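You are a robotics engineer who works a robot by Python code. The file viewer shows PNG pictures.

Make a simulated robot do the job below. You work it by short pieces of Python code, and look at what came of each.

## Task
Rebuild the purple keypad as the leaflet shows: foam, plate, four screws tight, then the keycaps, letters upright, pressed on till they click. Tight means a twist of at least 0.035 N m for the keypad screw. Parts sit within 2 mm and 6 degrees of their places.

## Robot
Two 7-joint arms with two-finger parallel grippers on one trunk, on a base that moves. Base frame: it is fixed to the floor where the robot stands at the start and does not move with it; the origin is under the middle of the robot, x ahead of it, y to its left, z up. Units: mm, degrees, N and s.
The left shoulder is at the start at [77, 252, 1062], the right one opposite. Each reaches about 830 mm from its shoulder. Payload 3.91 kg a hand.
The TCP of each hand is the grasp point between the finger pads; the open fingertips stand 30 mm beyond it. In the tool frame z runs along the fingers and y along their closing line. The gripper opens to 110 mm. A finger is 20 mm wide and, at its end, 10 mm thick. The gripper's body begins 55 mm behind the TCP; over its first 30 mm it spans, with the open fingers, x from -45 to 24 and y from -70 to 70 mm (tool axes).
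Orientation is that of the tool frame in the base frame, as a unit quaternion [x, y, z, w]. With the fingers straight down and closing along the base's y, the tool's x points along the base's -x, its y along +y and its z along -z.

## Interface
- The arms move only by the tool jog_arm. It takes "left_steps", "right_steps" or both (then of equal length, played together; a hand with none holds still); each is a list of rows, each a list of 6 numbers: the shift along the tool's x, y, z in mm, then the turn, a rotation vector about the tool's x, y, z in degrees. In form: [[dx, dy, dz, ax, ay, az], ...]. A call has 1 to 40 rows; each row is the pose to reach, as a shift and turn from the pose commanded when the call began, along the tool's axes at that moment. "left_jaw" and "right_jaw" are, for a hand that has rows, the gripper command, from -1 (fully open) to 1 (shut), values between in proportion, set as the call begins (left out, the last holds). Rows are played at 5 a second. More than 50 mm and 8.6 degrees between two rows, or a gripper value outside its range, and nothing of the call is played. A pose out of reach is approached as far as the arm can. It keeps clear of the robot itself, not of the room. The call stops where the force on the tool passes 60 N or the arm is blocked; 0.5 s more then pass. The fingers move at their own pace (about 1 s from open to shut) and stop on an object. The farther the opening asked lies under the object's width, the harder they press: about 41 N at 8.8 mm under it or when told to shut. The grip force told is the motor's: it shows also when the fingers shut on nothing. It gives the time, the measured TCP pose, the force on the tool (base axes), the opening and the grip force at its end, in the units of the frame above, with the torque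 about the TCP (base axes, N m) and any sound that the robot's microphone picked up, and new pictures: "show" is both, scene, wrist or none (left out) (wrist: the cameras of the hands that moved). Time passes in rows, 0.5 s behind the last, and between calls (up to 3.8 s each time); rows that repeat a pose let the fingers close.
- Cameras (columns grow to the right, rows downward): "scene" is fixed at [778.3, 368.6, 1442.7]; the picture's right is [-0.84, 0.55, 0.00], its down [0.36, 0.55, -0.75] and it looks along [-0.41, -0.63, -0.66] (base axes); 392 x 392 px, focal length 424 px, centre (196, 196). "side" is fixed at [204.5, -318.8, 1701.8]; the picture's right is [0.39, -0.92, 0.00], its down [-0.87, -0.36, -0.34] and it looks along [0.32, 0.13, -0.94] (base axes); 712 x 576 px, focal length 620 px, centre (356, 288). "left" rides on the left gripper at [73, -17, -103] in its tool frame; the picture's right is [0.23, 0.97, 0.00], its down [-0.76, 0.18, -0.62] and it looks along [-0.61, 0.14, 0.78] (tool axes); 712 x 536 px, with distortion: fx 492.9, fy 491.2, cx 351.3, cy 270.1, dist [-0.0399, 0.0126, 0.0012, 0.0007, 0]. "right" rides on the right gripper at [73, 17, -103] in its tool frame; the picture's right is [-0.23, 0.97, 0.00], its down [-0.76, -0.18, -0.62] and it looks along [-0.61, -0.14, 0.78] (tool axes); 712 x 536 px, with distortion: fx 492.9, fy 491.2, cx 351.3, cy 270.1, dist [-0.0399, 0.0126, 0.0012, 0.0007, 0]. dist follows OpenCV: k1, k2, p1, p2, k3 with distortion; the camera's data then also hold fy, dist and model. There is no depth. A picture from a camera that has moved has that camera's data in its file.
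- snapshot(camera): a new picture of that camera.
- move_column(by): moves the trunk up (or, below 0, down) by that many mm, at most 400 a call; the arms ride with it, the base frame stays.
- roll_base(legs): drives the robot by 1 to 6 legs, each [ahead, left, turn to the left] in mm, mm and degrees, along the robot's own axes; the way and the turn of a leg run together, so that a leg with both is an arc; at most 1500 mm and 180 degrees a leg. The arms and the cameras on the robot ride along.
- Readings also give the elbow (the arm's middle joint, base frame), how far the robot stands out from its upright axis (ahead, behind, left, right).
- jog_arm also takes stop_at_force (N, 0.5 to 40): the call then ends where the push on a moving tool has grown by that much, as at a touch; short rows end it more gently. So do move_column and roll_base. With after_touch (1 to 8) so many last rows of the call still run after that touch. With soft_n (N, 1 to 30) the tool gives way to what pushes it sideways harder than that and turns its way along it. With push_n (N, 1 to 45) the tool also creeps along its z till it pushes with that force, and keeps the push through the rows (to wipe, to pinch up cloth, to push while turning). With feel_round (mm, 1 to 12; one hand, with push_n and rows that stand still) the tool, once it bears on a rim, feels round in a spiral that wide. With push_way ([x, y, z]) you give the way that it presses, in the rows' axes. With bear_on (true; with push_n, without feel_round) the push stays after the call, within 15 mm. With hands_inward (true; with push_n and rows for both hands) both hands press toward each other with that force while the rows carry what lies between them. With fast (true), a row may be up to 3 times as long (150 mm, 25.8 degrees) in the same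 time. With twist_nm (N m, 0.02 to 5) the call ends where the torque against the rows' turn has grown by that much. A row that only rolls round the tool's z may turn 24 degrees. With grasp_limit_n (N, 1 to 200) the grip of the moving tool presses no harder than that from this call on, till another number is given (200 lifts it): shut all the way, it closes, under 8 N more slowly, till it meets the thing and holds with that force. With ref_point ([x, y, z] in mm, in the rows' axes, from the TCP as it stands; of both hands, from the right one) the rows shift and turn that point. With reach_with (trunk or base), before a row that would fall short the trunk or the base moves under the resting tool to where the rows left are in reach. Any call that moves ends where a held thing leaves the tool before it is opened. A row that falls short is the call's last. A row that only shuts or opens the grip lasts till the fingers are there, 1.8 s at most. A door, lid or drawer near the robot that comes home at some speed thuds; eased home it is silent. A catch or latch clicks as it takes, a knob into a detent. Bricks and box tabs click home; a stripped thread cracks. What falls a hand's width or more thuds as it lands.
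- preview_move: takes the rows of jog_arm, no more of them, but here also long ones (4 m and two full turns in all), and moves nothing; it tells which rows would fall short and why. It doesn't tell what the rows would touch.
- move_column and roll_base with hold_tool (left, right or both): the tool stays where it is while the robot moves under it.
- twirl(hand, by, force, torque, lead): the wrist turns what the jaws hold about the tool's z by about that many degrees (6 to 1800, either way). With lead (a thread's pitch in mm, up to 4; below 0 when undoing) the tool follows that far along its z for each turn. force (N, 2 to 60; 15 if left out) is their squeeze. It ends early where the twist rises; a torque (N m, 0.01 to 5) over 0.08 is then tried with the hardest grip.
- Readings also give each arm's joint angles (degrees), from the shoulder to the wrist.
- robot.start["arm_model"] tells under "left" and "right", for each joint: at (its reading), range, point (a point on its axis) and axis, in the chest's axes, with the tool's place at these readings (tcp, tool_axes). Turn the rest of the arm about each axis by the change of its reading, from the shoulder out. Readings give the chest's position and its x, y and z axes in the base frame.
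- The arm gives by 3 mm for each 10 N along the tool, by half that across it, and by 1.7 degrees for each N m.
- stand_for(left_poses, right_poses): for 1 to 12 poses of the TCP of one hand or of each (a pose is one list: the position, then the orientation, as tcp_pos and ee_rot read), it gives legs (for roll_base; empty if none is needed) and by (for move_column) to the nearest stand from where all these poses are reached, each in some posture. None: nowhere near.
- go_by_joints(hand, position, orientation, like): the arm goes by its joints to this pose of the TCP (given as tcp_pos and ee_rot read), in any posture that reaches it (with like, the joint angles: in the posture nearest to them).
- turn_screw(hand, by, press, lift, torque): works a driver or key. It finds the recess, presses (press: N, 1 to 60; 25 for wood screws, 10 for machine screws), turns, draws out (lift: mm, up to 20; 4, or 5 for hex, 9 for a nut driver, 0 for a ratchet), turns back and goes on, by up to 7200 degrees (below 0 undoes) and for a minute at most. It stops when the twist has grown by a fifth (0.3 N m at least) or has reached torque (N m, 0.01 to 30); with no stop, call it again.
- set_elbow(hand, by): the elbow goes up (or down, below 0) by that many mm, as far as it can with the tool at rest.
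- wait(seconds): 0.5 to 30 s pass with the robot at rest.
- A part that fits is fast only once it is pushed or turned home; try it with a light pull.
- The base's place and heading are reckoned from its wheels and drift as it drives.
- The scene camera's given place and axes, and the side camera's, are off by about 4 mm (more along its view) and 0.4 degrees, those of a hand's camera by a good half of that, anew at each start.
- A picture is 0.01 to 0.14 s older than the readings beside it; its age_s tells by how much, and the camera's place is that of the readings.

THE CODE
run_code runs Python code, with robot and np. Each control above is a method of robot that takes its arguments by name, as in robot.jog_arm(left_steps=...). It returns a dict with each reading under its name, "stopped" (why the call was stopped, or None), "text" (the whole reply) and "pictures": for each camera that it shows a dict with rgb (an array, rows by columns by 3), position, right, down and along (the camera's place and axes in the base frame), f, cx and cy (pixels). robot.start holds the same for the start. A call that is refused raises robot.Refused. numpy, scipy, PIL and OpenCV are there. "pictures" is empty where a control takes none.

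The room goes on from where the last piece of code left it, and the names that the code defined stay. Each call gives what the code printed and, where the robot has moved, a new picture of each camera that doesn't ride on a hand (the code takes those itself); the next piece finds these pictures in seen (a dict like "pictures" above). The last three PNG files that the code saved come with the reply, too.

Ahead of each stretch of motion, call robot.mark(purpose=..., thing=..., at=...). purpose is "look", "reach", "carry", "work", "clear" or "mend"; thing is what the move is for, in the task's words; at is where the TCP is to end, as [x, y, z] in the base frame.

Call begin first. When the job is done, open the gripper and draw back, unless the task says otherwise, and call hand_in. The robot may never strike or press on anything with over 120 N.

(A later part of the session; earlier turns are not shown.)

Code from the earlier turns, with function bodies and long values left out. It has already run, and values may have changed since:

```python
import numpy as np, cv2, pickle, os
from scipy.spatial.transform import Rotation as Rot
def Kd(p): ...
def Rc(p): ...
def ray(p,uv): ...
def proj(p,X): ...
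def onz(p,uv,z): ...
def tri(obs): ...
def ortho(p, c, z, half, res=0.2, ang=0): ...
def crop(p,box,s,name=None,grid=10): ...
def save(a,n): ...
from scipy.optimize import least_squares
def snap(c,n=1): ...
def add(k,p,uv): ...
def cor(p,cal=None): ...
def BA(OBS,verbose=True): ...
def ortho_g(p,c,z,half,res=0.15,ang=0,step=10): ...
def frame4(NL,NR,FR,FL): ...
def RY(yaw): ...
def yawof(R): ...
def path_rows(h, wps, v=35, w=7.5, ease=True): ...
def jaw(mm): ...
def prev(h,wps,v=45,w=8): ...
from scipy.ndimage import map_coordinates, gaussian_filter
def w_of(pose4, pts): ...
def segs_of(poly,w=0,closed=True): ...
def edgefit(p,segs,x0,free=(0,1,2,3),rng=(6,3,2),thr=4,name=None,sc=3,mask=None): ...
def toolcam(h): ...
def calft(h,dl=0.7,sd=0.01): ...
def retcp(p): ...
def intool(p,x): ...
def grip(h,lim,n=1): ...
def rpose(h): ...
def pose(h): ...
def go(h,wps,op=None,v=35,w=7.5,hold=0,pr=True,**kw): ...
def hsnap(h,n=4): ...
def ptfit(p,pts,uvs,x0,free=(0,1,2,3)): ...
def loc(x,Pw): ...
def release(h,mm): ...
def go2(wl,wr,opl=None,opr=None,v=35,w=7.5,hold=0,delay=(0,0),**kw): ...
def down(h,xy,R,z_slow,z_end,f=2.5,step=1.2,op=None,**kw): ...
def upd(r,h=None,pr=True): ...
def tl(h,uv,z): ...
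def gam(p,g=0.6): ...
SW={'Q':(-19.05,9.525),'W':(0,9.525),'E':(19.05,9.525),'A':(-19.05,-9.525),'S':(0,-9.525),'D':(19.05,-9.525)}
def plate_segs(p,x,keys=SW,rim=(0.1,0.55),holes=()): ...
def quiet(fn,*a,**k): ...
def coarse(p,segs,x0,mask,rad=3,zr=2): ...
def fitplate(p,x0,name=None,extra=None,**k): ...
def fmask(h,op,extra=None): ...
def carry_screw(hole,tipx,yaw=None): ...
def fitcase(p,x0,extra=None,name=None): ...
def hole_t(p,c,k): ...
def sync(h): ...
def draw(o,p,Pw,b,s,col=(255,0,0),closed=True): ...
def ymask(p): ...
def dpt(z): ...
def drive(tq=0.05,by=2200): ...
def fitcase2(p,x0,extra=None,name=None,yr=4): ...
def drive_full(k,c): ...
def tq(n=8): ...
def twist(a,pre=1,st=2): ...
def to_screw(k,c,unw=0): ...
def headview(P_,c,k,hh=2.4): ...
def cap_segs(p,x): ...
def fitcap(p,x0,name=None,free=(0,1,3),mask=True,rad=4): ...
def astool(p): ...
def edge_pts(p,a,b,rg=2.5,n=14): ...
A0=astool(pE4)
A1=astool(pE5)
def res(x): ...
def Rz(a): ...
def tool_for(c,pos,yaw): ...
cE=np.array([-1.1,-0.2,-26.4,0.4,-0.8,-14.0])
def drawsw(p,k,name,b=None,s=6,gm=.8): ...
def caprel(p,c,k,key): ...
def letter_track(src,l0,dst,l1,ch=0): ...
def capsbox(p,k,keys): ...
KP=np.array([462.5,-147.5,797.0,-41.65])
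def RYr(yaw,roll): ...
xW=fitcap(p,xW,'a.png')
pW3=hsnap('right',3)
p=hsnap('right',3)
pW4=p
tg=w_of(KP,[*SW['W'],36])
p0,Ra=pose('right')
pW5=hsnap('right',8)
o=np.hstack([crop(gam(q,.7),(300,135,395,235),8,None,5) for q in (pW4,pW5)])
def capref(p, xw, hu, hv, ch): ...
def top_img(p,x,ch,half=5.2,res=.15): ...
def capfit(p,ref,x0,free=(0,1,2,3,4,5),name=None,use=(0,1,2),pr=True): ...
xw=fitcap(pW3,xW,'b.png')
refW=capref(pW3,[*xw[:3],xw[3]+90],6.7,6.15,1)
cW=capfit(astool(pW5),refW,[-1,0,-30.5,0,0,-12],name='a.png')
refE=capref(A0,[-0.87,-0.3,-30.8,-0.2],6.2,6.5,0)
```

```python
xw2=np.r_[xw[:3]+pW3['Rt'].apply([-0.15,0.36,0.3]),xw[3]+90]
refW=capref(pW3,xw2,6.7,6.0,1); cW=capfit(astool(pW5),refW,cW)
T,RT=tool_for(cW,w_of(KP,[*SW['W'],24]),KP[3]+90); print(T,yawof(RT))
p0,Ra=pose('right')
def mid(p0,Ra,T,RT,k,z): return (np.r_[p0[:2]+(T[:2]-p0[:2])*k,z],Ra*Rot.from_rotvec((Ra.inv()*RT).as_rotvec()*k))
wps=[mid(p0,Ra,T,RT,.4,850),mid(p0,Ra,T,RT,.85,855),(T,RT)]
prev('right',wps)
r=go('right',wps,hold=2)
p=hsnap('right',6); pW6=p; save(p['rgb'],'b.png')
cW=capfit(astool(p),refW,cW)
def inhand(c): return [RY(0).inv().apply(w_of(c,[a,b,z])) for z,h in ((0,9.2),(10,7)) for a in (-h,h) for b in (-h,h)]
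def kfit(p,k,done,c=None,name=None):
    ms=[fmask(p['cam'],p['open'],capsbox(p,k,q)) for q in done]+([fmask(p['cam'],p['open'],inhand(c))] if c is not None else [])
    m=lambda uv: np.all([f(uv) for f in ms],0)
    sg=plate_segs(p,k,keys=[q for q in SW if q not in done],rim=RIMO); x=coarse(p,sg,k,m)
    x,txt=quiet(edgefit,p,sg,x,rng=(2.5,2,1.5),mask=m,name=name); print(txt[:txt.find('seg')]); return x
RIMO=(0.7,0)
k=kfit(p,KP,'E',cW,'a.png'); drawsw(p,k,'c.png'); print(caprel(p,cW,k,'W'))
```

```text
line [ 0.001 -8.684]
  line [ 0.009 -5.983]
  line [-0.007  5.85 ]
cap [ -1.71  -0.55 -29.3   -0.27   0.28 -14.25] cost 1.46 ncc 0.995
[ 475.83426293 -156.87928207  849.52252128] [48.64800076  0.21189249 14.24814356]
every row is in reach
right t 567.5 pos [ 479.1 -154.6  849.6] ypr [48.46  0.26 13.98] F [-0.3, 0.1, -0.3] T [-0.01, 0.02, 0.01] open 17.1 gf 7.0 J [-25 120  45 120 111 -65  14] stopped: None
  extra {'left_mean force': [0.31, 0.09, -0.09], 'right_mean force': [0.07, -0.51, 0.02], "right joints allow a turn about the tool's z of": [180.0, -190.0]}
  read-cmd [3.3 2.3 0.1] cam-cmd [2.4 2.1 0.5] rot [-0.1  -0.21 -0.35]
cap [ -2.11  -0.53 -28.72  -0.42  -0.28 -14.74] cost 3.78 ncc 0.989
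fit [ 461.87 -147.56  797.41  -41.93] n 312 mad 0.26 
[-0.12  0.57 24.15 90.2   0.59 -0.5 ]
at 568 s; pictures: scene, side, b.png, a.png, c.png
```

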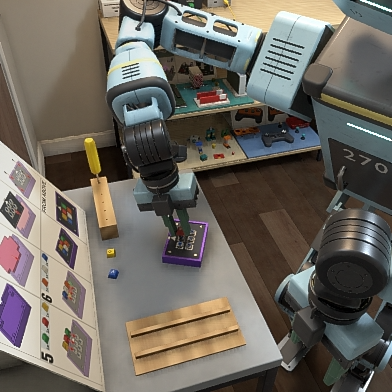

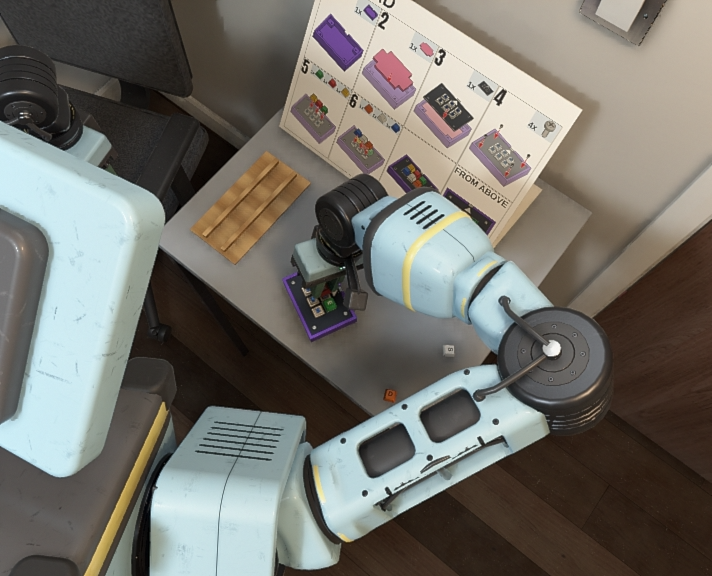

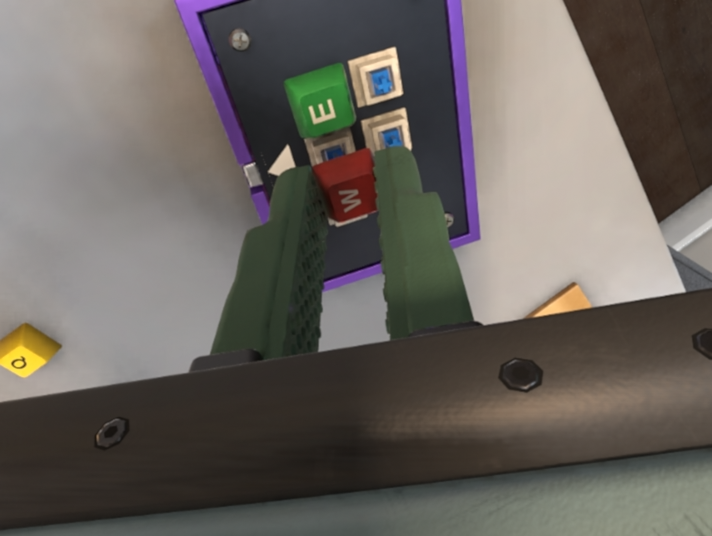

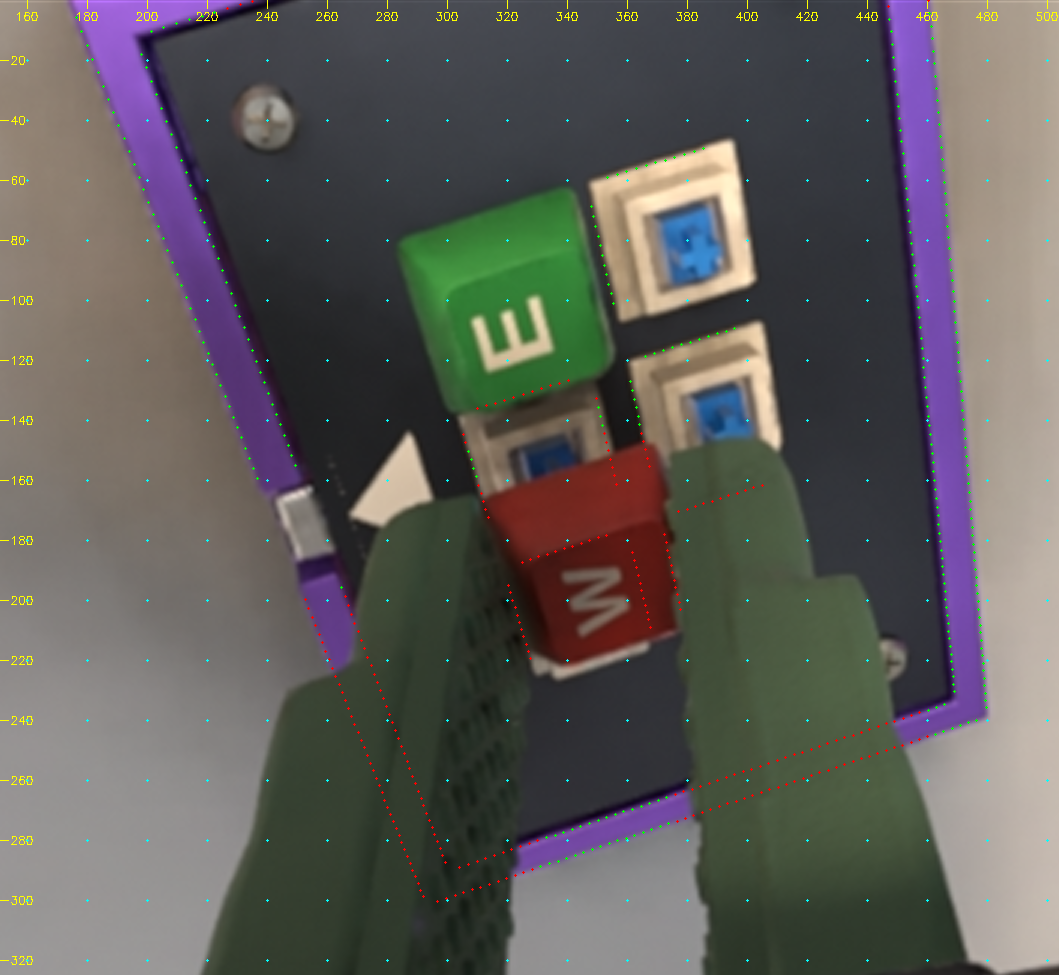

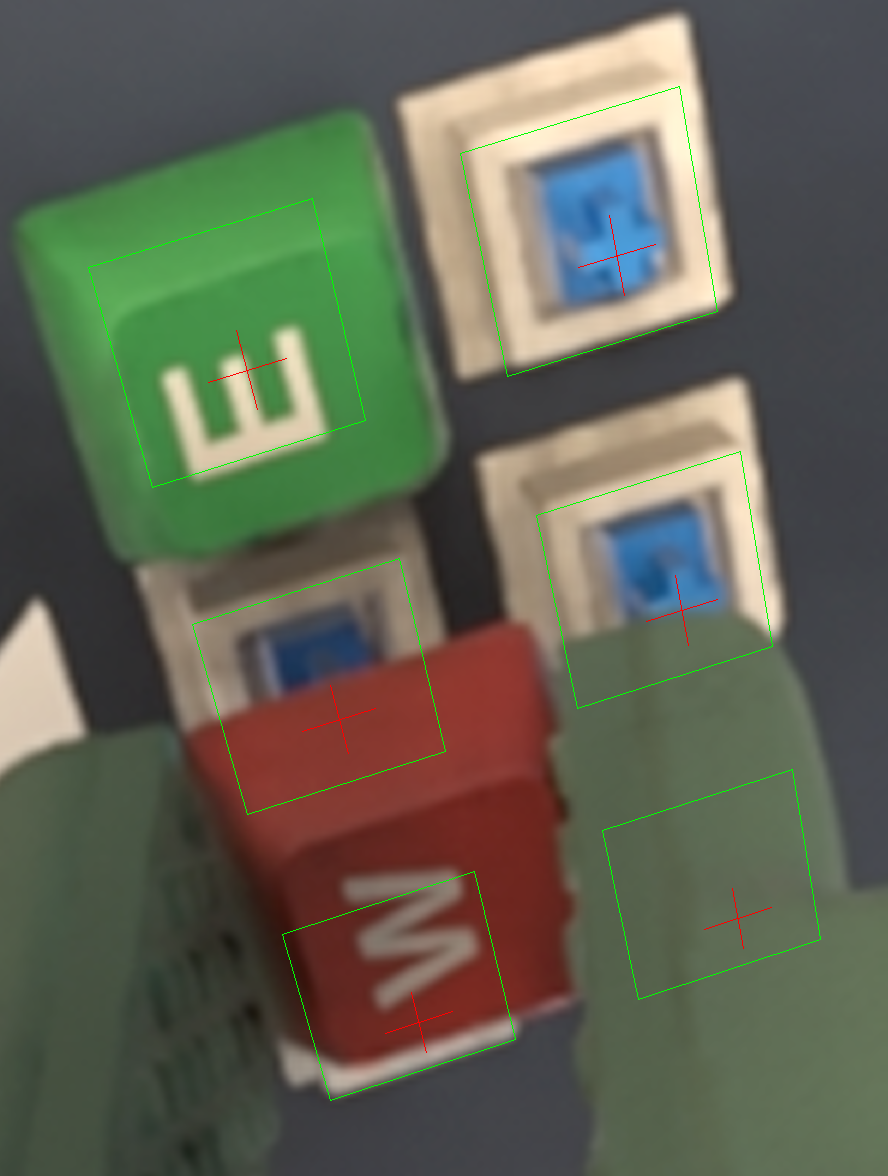

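```python
for z in (3,5,7):
    x=fitcap(pW6,np.r_[w_of(k,[*SW['E'],z]),k[3]],'a.png' if z==5 else None,mask=False,rad=2); print(z,(loc(k,x[:3])-[*SW['E'],0]).round(2),x[3]-k[3])
c0=cW.copy(); c0[3]=0.1
ca=capfit(astool(pW5),refW,c0,free=(0,1,2,4,5)); cb=capfit(astool(pW6),refW,ca,free=(0,1,5))
```

```text
fit [ 454.36 -166.03  800.41  -41.59] n 91 mad 0.14 seg [0.0, 0.0, 0.0, 0.6, 0.6, 0.6, -0.2, None, -0.0, -0.0, -0.0, None]
3 [-0.28 -2.77  3.  ] 0.34020669546114135
fit [ 454.28 -166.66  802.41  -41.42] n 113 mad 0.14 seg [0.0, 0.0, 0.0, -0.6, -0.6, -0.6, -1.1, -0.3, 0.0, 0.0, 0.0, None]
5 [ 0.23 -2.4   5.  ] 0.5094527108604581
fit [ 454.21 -167.27  804.41  -41.27] n 126 mad 0.14 seg [-0.0, -0.0, -0.0, 0.2, 0.2, 0.2, -0.6, -1.0, 0.0, 0.0, 0.0, None]
7 [ 0.74 -2.05  7.  ] 0.6519476199775482
cap [ -1.68  -0.44 -29.37   0.1    0.22 -13.53] cost 1.47 ncc 0.994
cap [ -1.66  -0.5  -29.37   0.1    0.22 -14.  ] cost 4.4 ncc 0.99
at 568 s; pictures: a.png
```

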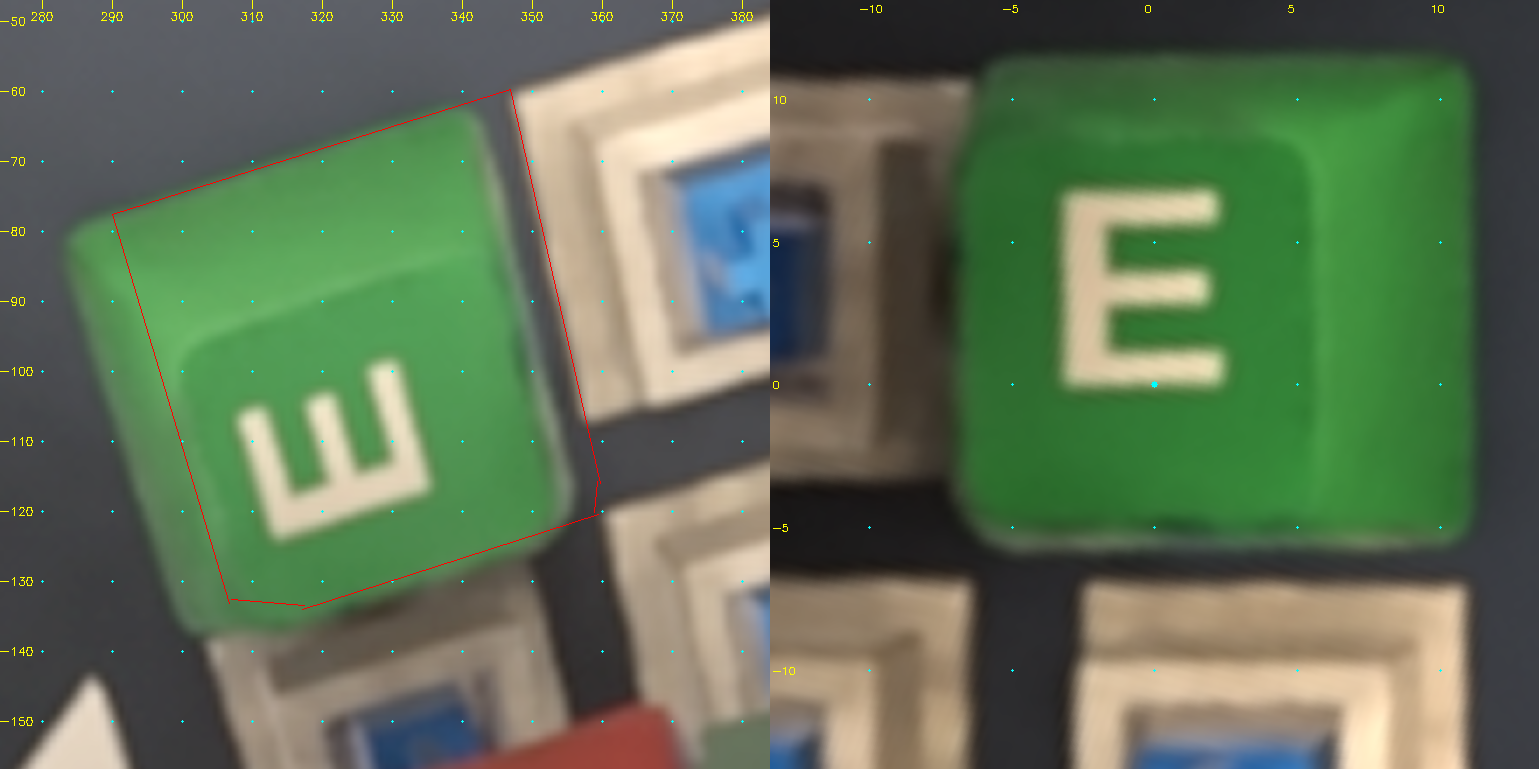

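```python
cW=np.array([-1.67,-0.42,-29.4,0.1,0.1,-13.5])
def lower(key,c,k,z,dyaw,done,hold=2,off=(0,0),v=6,name=None):
    T,RT=tool_for(c,w_of(k,[SW[key][0]+off[0],SW[key][1]+off[1],z]),k[3]+dyaw)
    go('right',[(T,RT)],v=v,hold=hold); p=hsnap('right',5); k=kfit(p,k,done,c,name); rel=caprel(p,c,k,key); print(rel); return p,k,rel
pW7,k,rel=lower('W',cW,k,12.3,90,'E',name='a.png'); drawsw(pW7,k,'b.png')
```

```text
right t 568.6 pos [ 477.5 -156.   838. ] ypr [47.26  0.11 13.21] F [-0.5, -0.1, 0.4] T [0.0, 0.02, 0.02] open 17.1 gf 7.1 J [-26 120  44 120 109 -63  16] stopped: None
  extra {'left_mean force': [0.1, 0.09, -0.22], 'right_mean force': [0.3, -0.06, -0.08], "right joints allow a turn about the tool's z of": [180.0, -190.0]}
  read-cmd [ 2.6  1.  -0.4] cam-cmd [ 1.6 -0.5 -1.2] rot [-0.14 -0.22 -0.72]
fit [ 462.32 -146.    797.43  -41.59] n 333 mad 0.26 
[ 1.52  0.69 12.28 89.67  0.    0.  ]
at 569 s; pictures: scene, side, a.png, b.png
```

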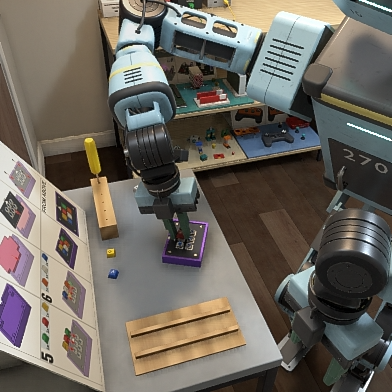

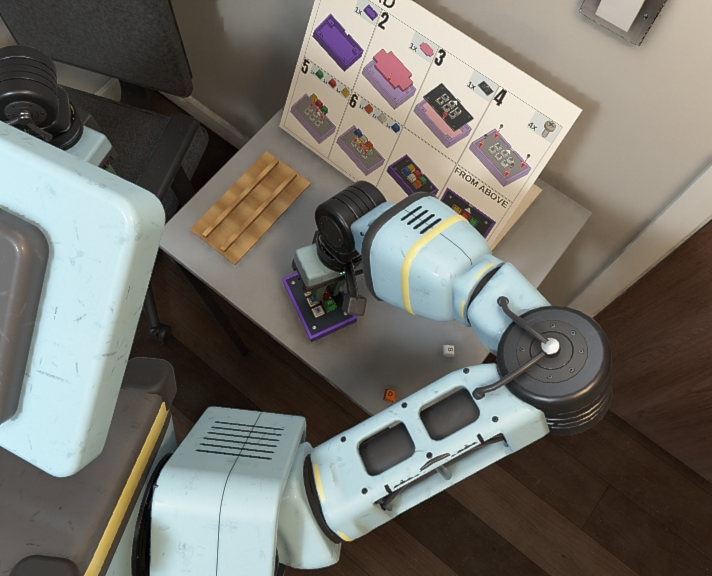

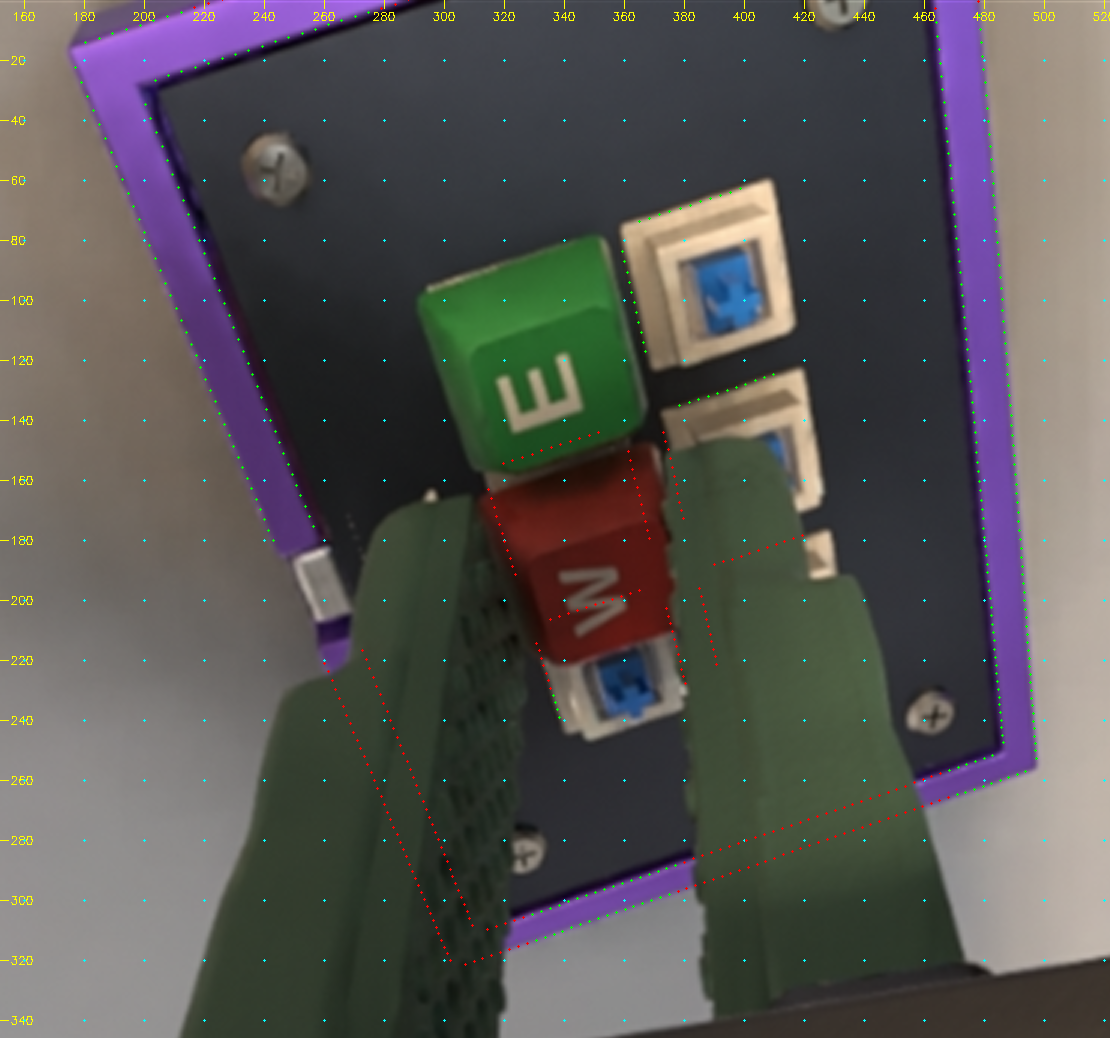

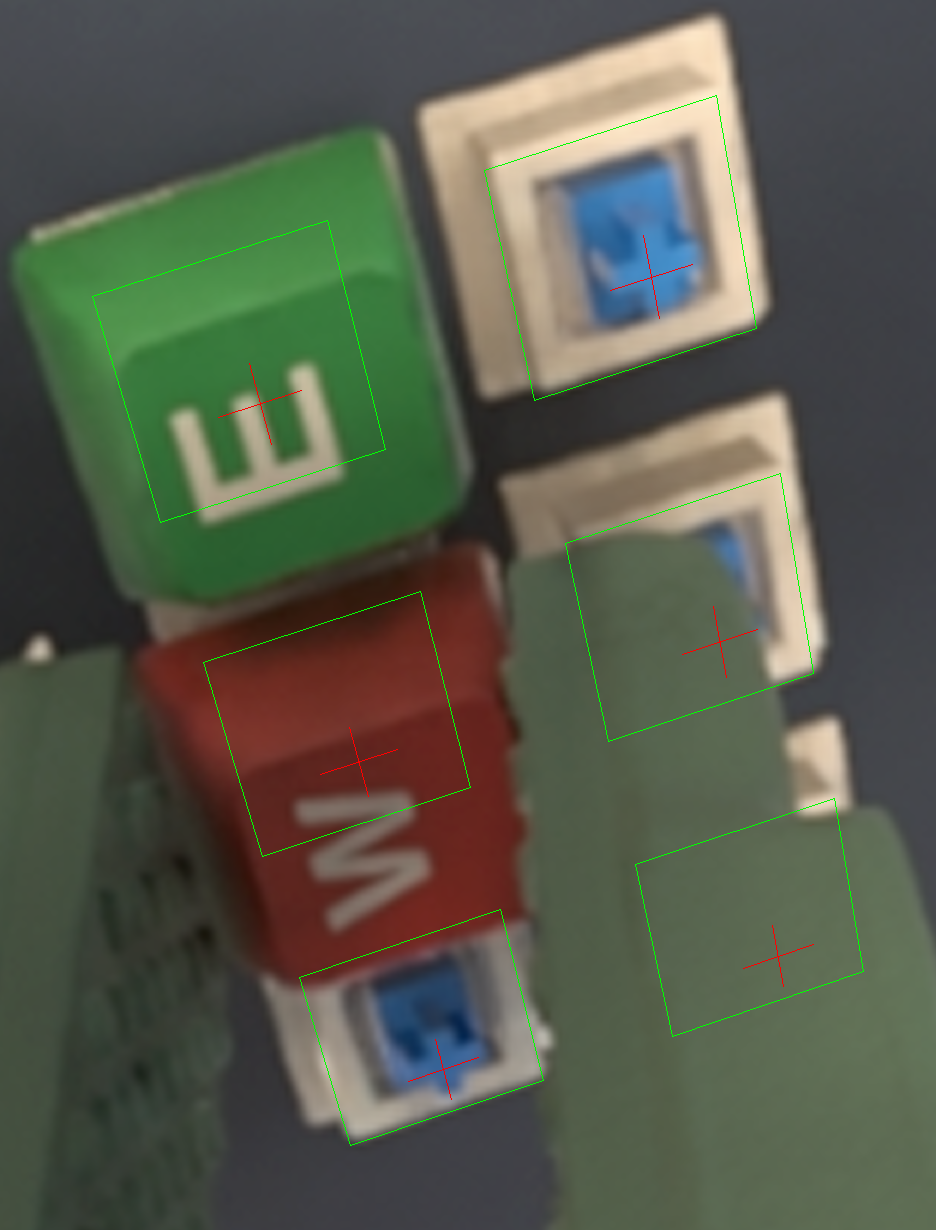

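```python
pW8,k,rel=lower('W',cW,k,10.4,90,'E',off=(0.2,0))
if np.hypot(*rel[:2])<0.9:
    pW9,k,rel=lower('W',cW,k,8.8,90,'E',off=rel[:2]*0.3,name='a.png')
    capfit(astool(pW9),refW,cW,free=(0,1,5),use=(1,2))
```

```text
right t 569.3 pos [ 477.8 -155.6  836.5] ypr [47.88  0.09 13.11] F [-0.5, -0.4, 0.1] T [0.01, -0.02, -0.01] open 17.1 gf 6.9 J [-26 121  44 120 109 -63  16] stopped: None
  extra {'left_mean force': [-0.33, 0.05, 0.02], 'right_mean force': [0.23, -0.22, -0.02], "right joints allow a turn about the tool's z of": [180.0, -190.0]}
  read-cmd [ 2.5 -0.1 -0. ] cam-cmd [ 1.7 -1.3 -0.1] rot [-0.17 -0.28 -0.48]
fit [ 462.96 -145.99  797.69  -41.79] n 320 mad 0.25 
[ 0.61 -0.47 10.15 90.2   0.    0.  ]
right t 570.0 pos [ 478.9 -154.7  835.1] ypr [47.87  0.04 13.21] F [0.3, -0.3, 0.6] T [-0.05, 0.02, 0.04] open 17.1 gf 7.3 J [-26 121  44 120 109 -62  16] stopped: None
  extra {'left_mean force': [0.0, -0.03, -0.13], 'right_mean force': [-0.92, -0.67, 0.6], "right joints allow a turn about the tool's z of": [180.0, -190.0]}
  read-cmd [ 3.1  0.7 -0.1] cam-cmd [ 2.9 -0.2 -2.5] rot [-0.41 -0.27 -0.35]
fit [ 462.56 -145.95  798.26  -41.97] n 328 mad 0.25 
[-0.09  0.18  8.22 90.19  0.    0.  ]
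cap [ -1.67  -0.32 -29.4    0.1    0.1  -12.88] cost 3.27 ncc 0.99
at 570 s; pictures: scene, side, a.png
```

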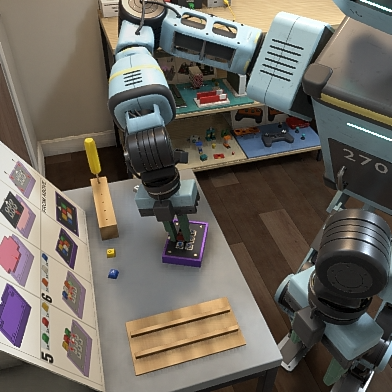

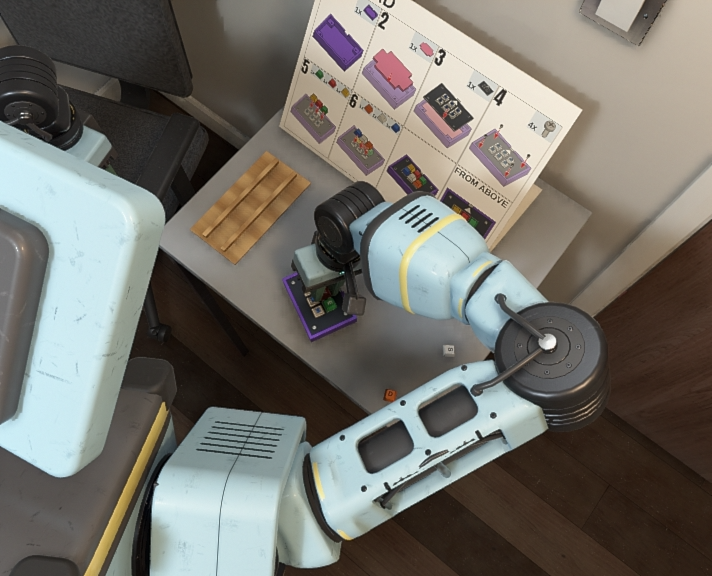

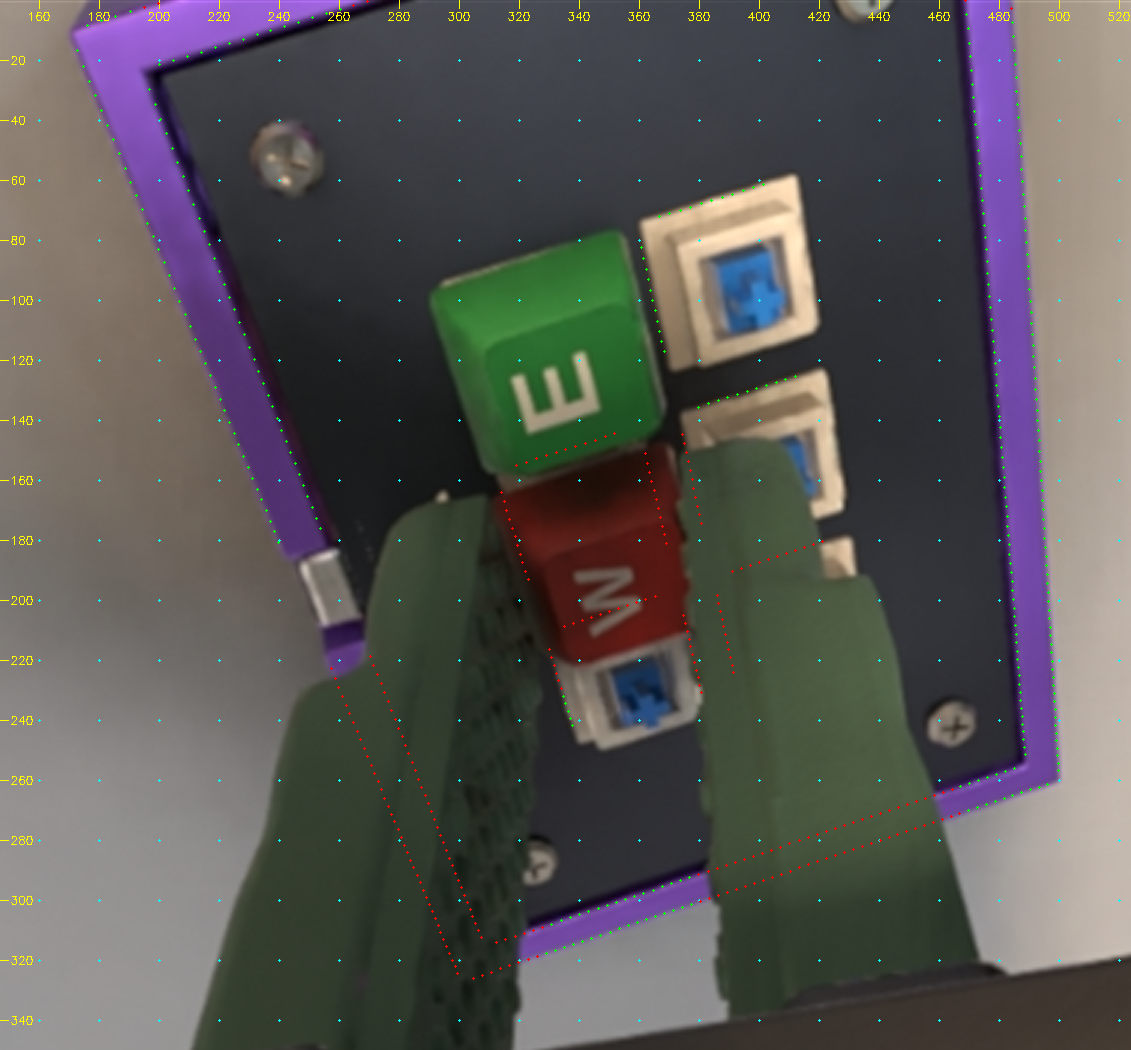

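```python
def letgo(key,c,k,ref,dyaw,done,z0=7.2):
    release('right',21.3); p=hsnap('right',5); k=kfit(p,k,done+key,None,'a.png')
    x=capfit(p,ref,np.r_[w_of(k,[*SW[key],z0]),k[3]+dyaw],free=(0,1,3,4,5),use=(1,2)); rel=np.r_[loc(k,x[:3])[:2]-SW[key],x[3]-k[3]-dyaw,x[4:]]; print('rest',rel.round(2)); return p,k,rel
def overcap(key,k,dyaw,done,sgn=1,up=15,off=(0,0)):
    p0,Ra=pose('right'); tp=w_of(k,[SW[key][0]+off[0],SW[key][1]+off[1],16.6+30.7])
    go('right',[(p0+Ra.apply([0,-0.5*sgn,-4]),Ra),(p0+Ra.apply([0,-0.5*sgn,-up]),Ra)],v=7)
    go('right',[(tp+[0,0,3.5],k[3]+dyaw)],op=2,hold=2)
    p=hsnap('right',4); k=kfit(p,k,done+key,None,'b.png'); print((loc(k,p['tcp'])-[*SW[key],30.7]).round(2)); return p,k
def press(key,k,done,off=(0,0)):
    tp=w_of(k,[SW[key][0]+off[0],SW[key][1]+off[1],16.6+30.7])
    r=down('right',tp,pose('right')[1],tp[2]+1.5,tp[2]-9.1,f=14,step=1.3)
    p=hsnap('right',4); k2=kfit(p,k,done+key,None,'c.png'); print((loc(k2,p['tcp'])-[*SW[key],30.7]).round(2)); return r
pW10,k,rel=letgo('W',cW,k,refW,90,'E')
if np.hypot(*rel[:2])<1.3 and abs(rel[2:]).max()<6:
    robot.mark(purpose='work',thing='red keycap',at=[float(v) for v in w_of(k,[*SW['W'],43.6])])
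    pW11,k=overcap('W',k,90,'E',up=17,off=(-1,0))
```

```text
right t 570.6 pos [ 478.7 -154.9  835.2] ypr [47.87  0.04 13.21] F [0.6, 0.8, 0.1] T [0.01, 0.01, 0.01] open 21.2 gf 0.2 J [-26 121  44 120 109 -62  16] stopped: None
  extra {'left_mean force': [0.01, 0.14, -0.05], 'right_mean force': [-0.73, -0.5, 0.26], "right joints allow a turn about the tool's z of": [180.0, -190.0]}
  read-cmd [2.9 0.5 0. ] cam-cmd [ 2.2  0.7 -0.7] rot [-0.19 -0.17 -0.46]
fit [ 461.81 -146.85  798.14  -41.97] n 327 mad 0.26 
cap [ 468.67 -152.43  805.34   41.01    1.83    3.5 ] cost 3.11 ncc 0.99
rest [-0.43 -0.69 -7.02  1.83  3.5 ]
at 571 s; pictures: scene, side, a.png
```

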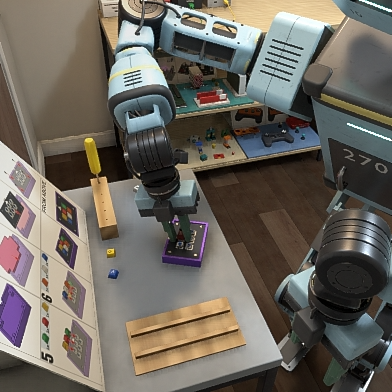

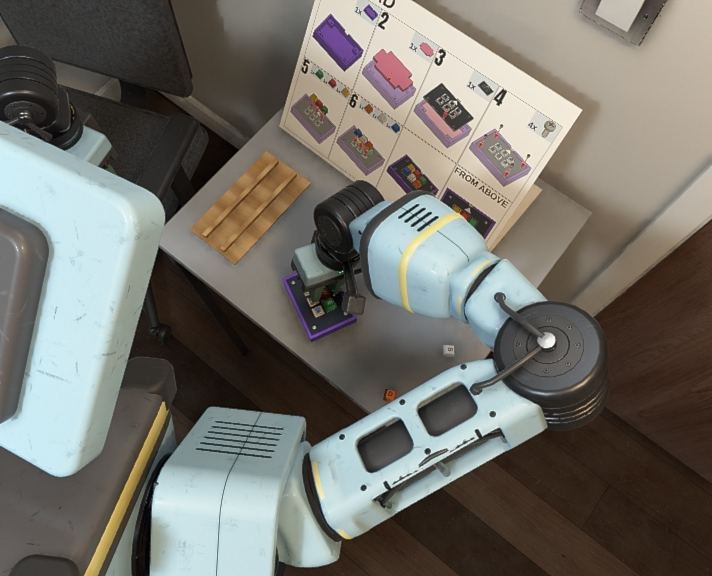

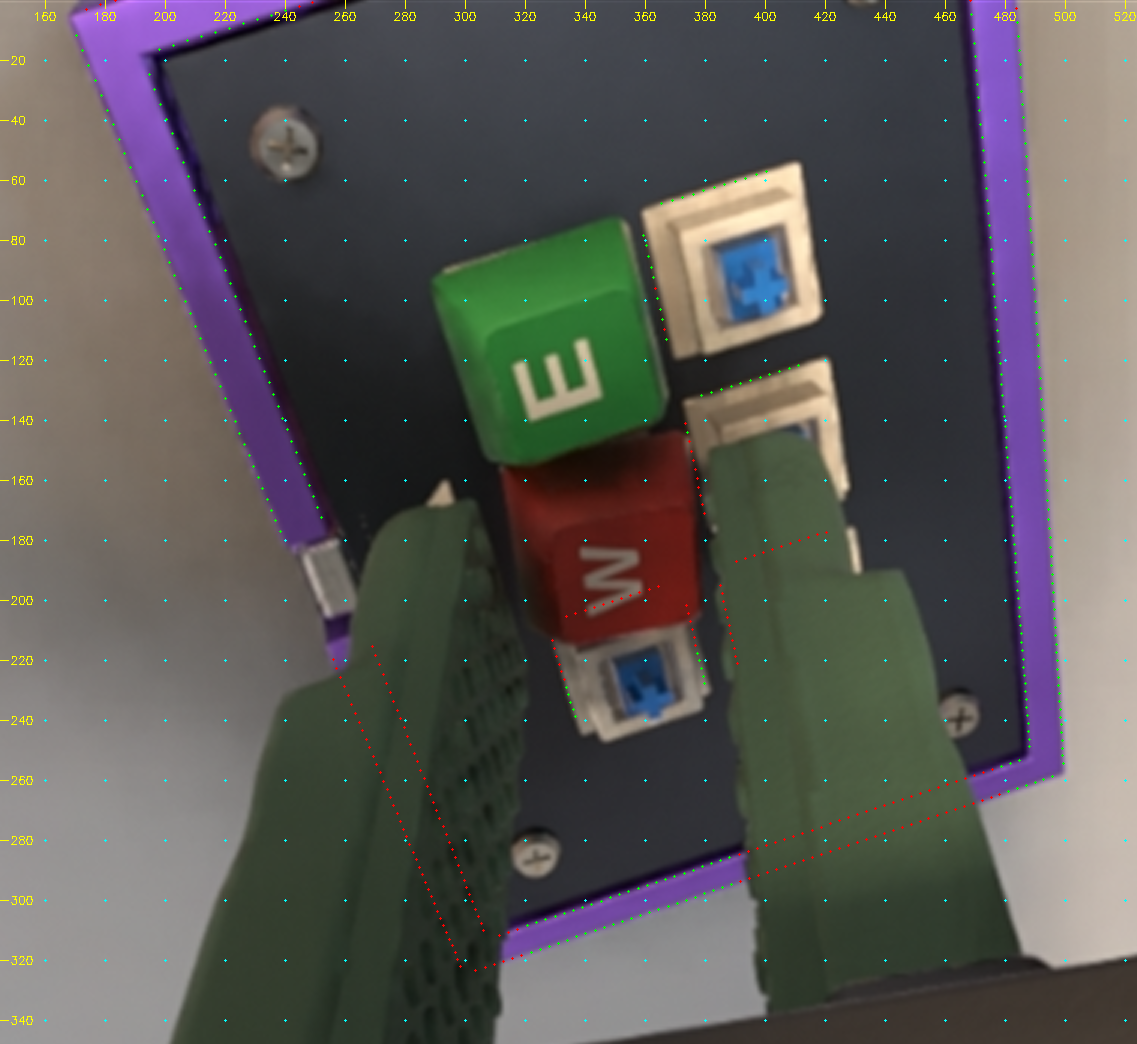

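```python
robot.mark(purpose='mend',thing='red keycap',at=[float(v) for v in pose('right')[0]])
r=release('right',17.6); pa=hsnap('right',3)
pW10,k,rel=letgo('W',cW,k,refW,90,'E')
o=np.hstack([crop(gam(q,.6),(295,125,395,235),7,None,10) for q in (pa,pW10)]); save(o,'b.png')
```

```text
right t 571.2 pos [ 478.5 -155.   835.2] ypr [47.87  0.04 13.21] F [0.4, 0.5, -0.1] T [-0.03, -0.02, -0.02] open 17.6 gf 1.0 J [-26 121  44 120 109 -62  16] stopped: None
  extra {'left_mean force': [0.16, 0.08, 0.07], 'right_mean force': [0.15, 0.07, 0.33], "right joints allow a turn about the tool's z of": [180.0, -190.0]}
  read-cmd [2.7 0.4 0. ] cam-cmd [ 2.   0.5 -0.7] rot [-0.19 -0.18 -0.46]
right t 571.8 pos [ 478.5 -155.   835.2] ypr [47.87  0.04 13.21] F [-1.0, 0.2, 0.5] T [0.0, -0.01, -0.02] open 21.2 gf 0.0 J [-26 121  44 120 109 -62  16] stopped: None
  extra {'left_mean force': [-0.04, -0.22, 0.15], 'right_mean force': [-0.24, 0.24, 0.26], "right joints allow a turn about the tool's z of": [180.0, -190.0]}
  read-cmd [2.7 0.4 0. ] cam-cmd [ 2.   0.5 -0.7] rot [-0.19 -0.17 -0.47]
fit [ 462.12 -146.37  798.08  -41.96] n 336 mad 0.26 
cap [ 469.1  -152.45  805.28   48.74    1.84    1.54] cost 3.74 ncc 0.992
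rest [-0.15 -0.26  0.7   1.84  1.54]
at 572 s; pictures: scene, side, a.png, b.png
```

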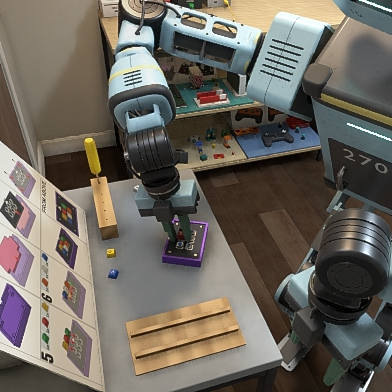

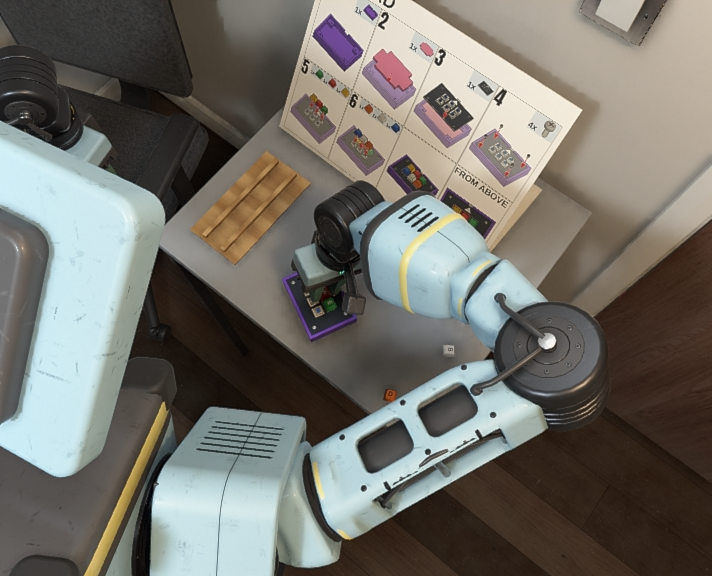

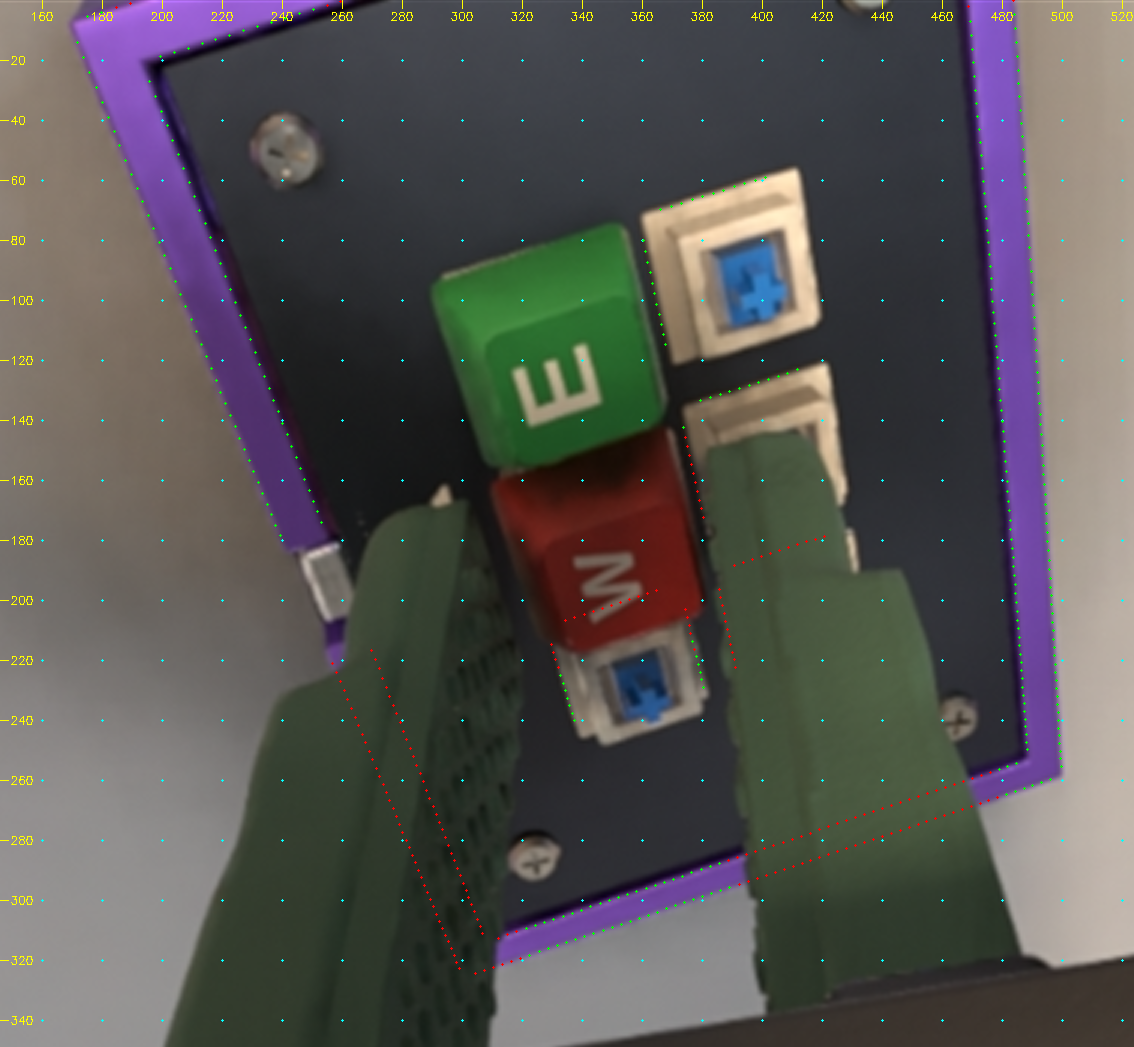

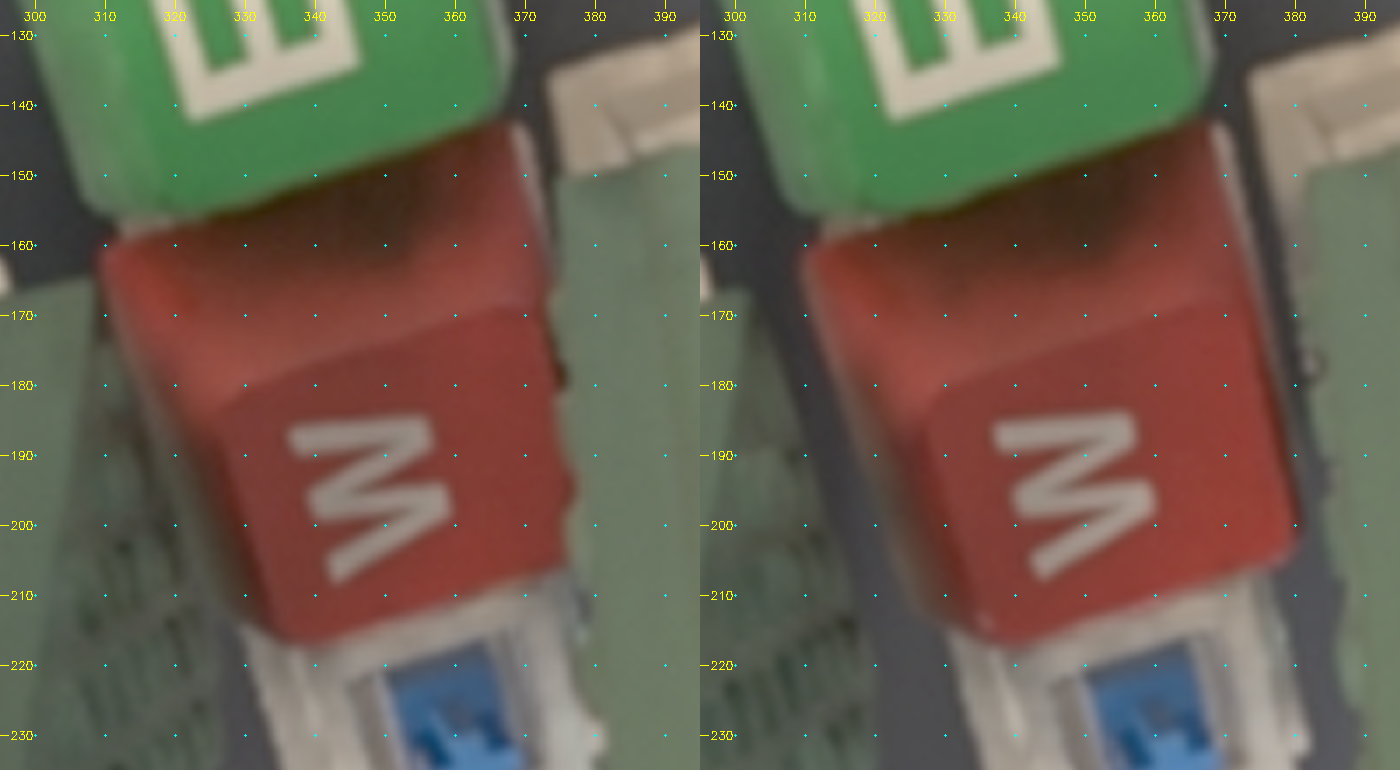

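```python
robot.mark(purpose='work',thing='red keycap',at=[float(v) for v in w_of(k,[*SW['W'],43.6])])
pW11,k=overcap('W',k,90,'E',up=17,off=(-1,0))
ok=np.hypot(*(loc(k,pW11['tcp'])[:2]-SW['W']))<4
crop(gam(pW11,.6),(280,80,420,220),6,'a.png')
```

```text
right t 572.9 pos [ 482.7 -157.7  850.2] ypr [47.87  0.04 13.21] F [-0.8, -0.3, 0.3] T [0.02, -0.01, 0.01] open 21.2 gf 0.0 J [-24 120  44 120 111 -65  15] stopped: None
  extra {"right joints allow a turn about the tool's z of": [180.0, -190.0]}
right t 573.9 pos [ 474.2 -150.7  848.7] ypr [47.29 -0.01 -0.26] F [0.2, 0.1, -0.1] T [-0.01, -0.01, -0.03] open 0.0 gf 32.5 J [-21 126  41 127  97 -64  32] stopped: None
  extra {'left_mean force': [-0.22, -0.13, 0.17], 'right_mean force': [-0.31, -0.56, -0.16], "right joints allow a turn about the tool's z of": [150.0, -200.0]}
  read-cmd [ 4.3  1.3 -0.2] cam-cmd [ 2.8  0.4 -1.8] rot [-0.1  -0.21 -0.67]
fit [ 461.45 -146.65  797.62  -41.62] n 342 mad 0.35 
[-1.6   0.32 20.56]
at 574 s; pictures: scene, side, b.png, a.png
```

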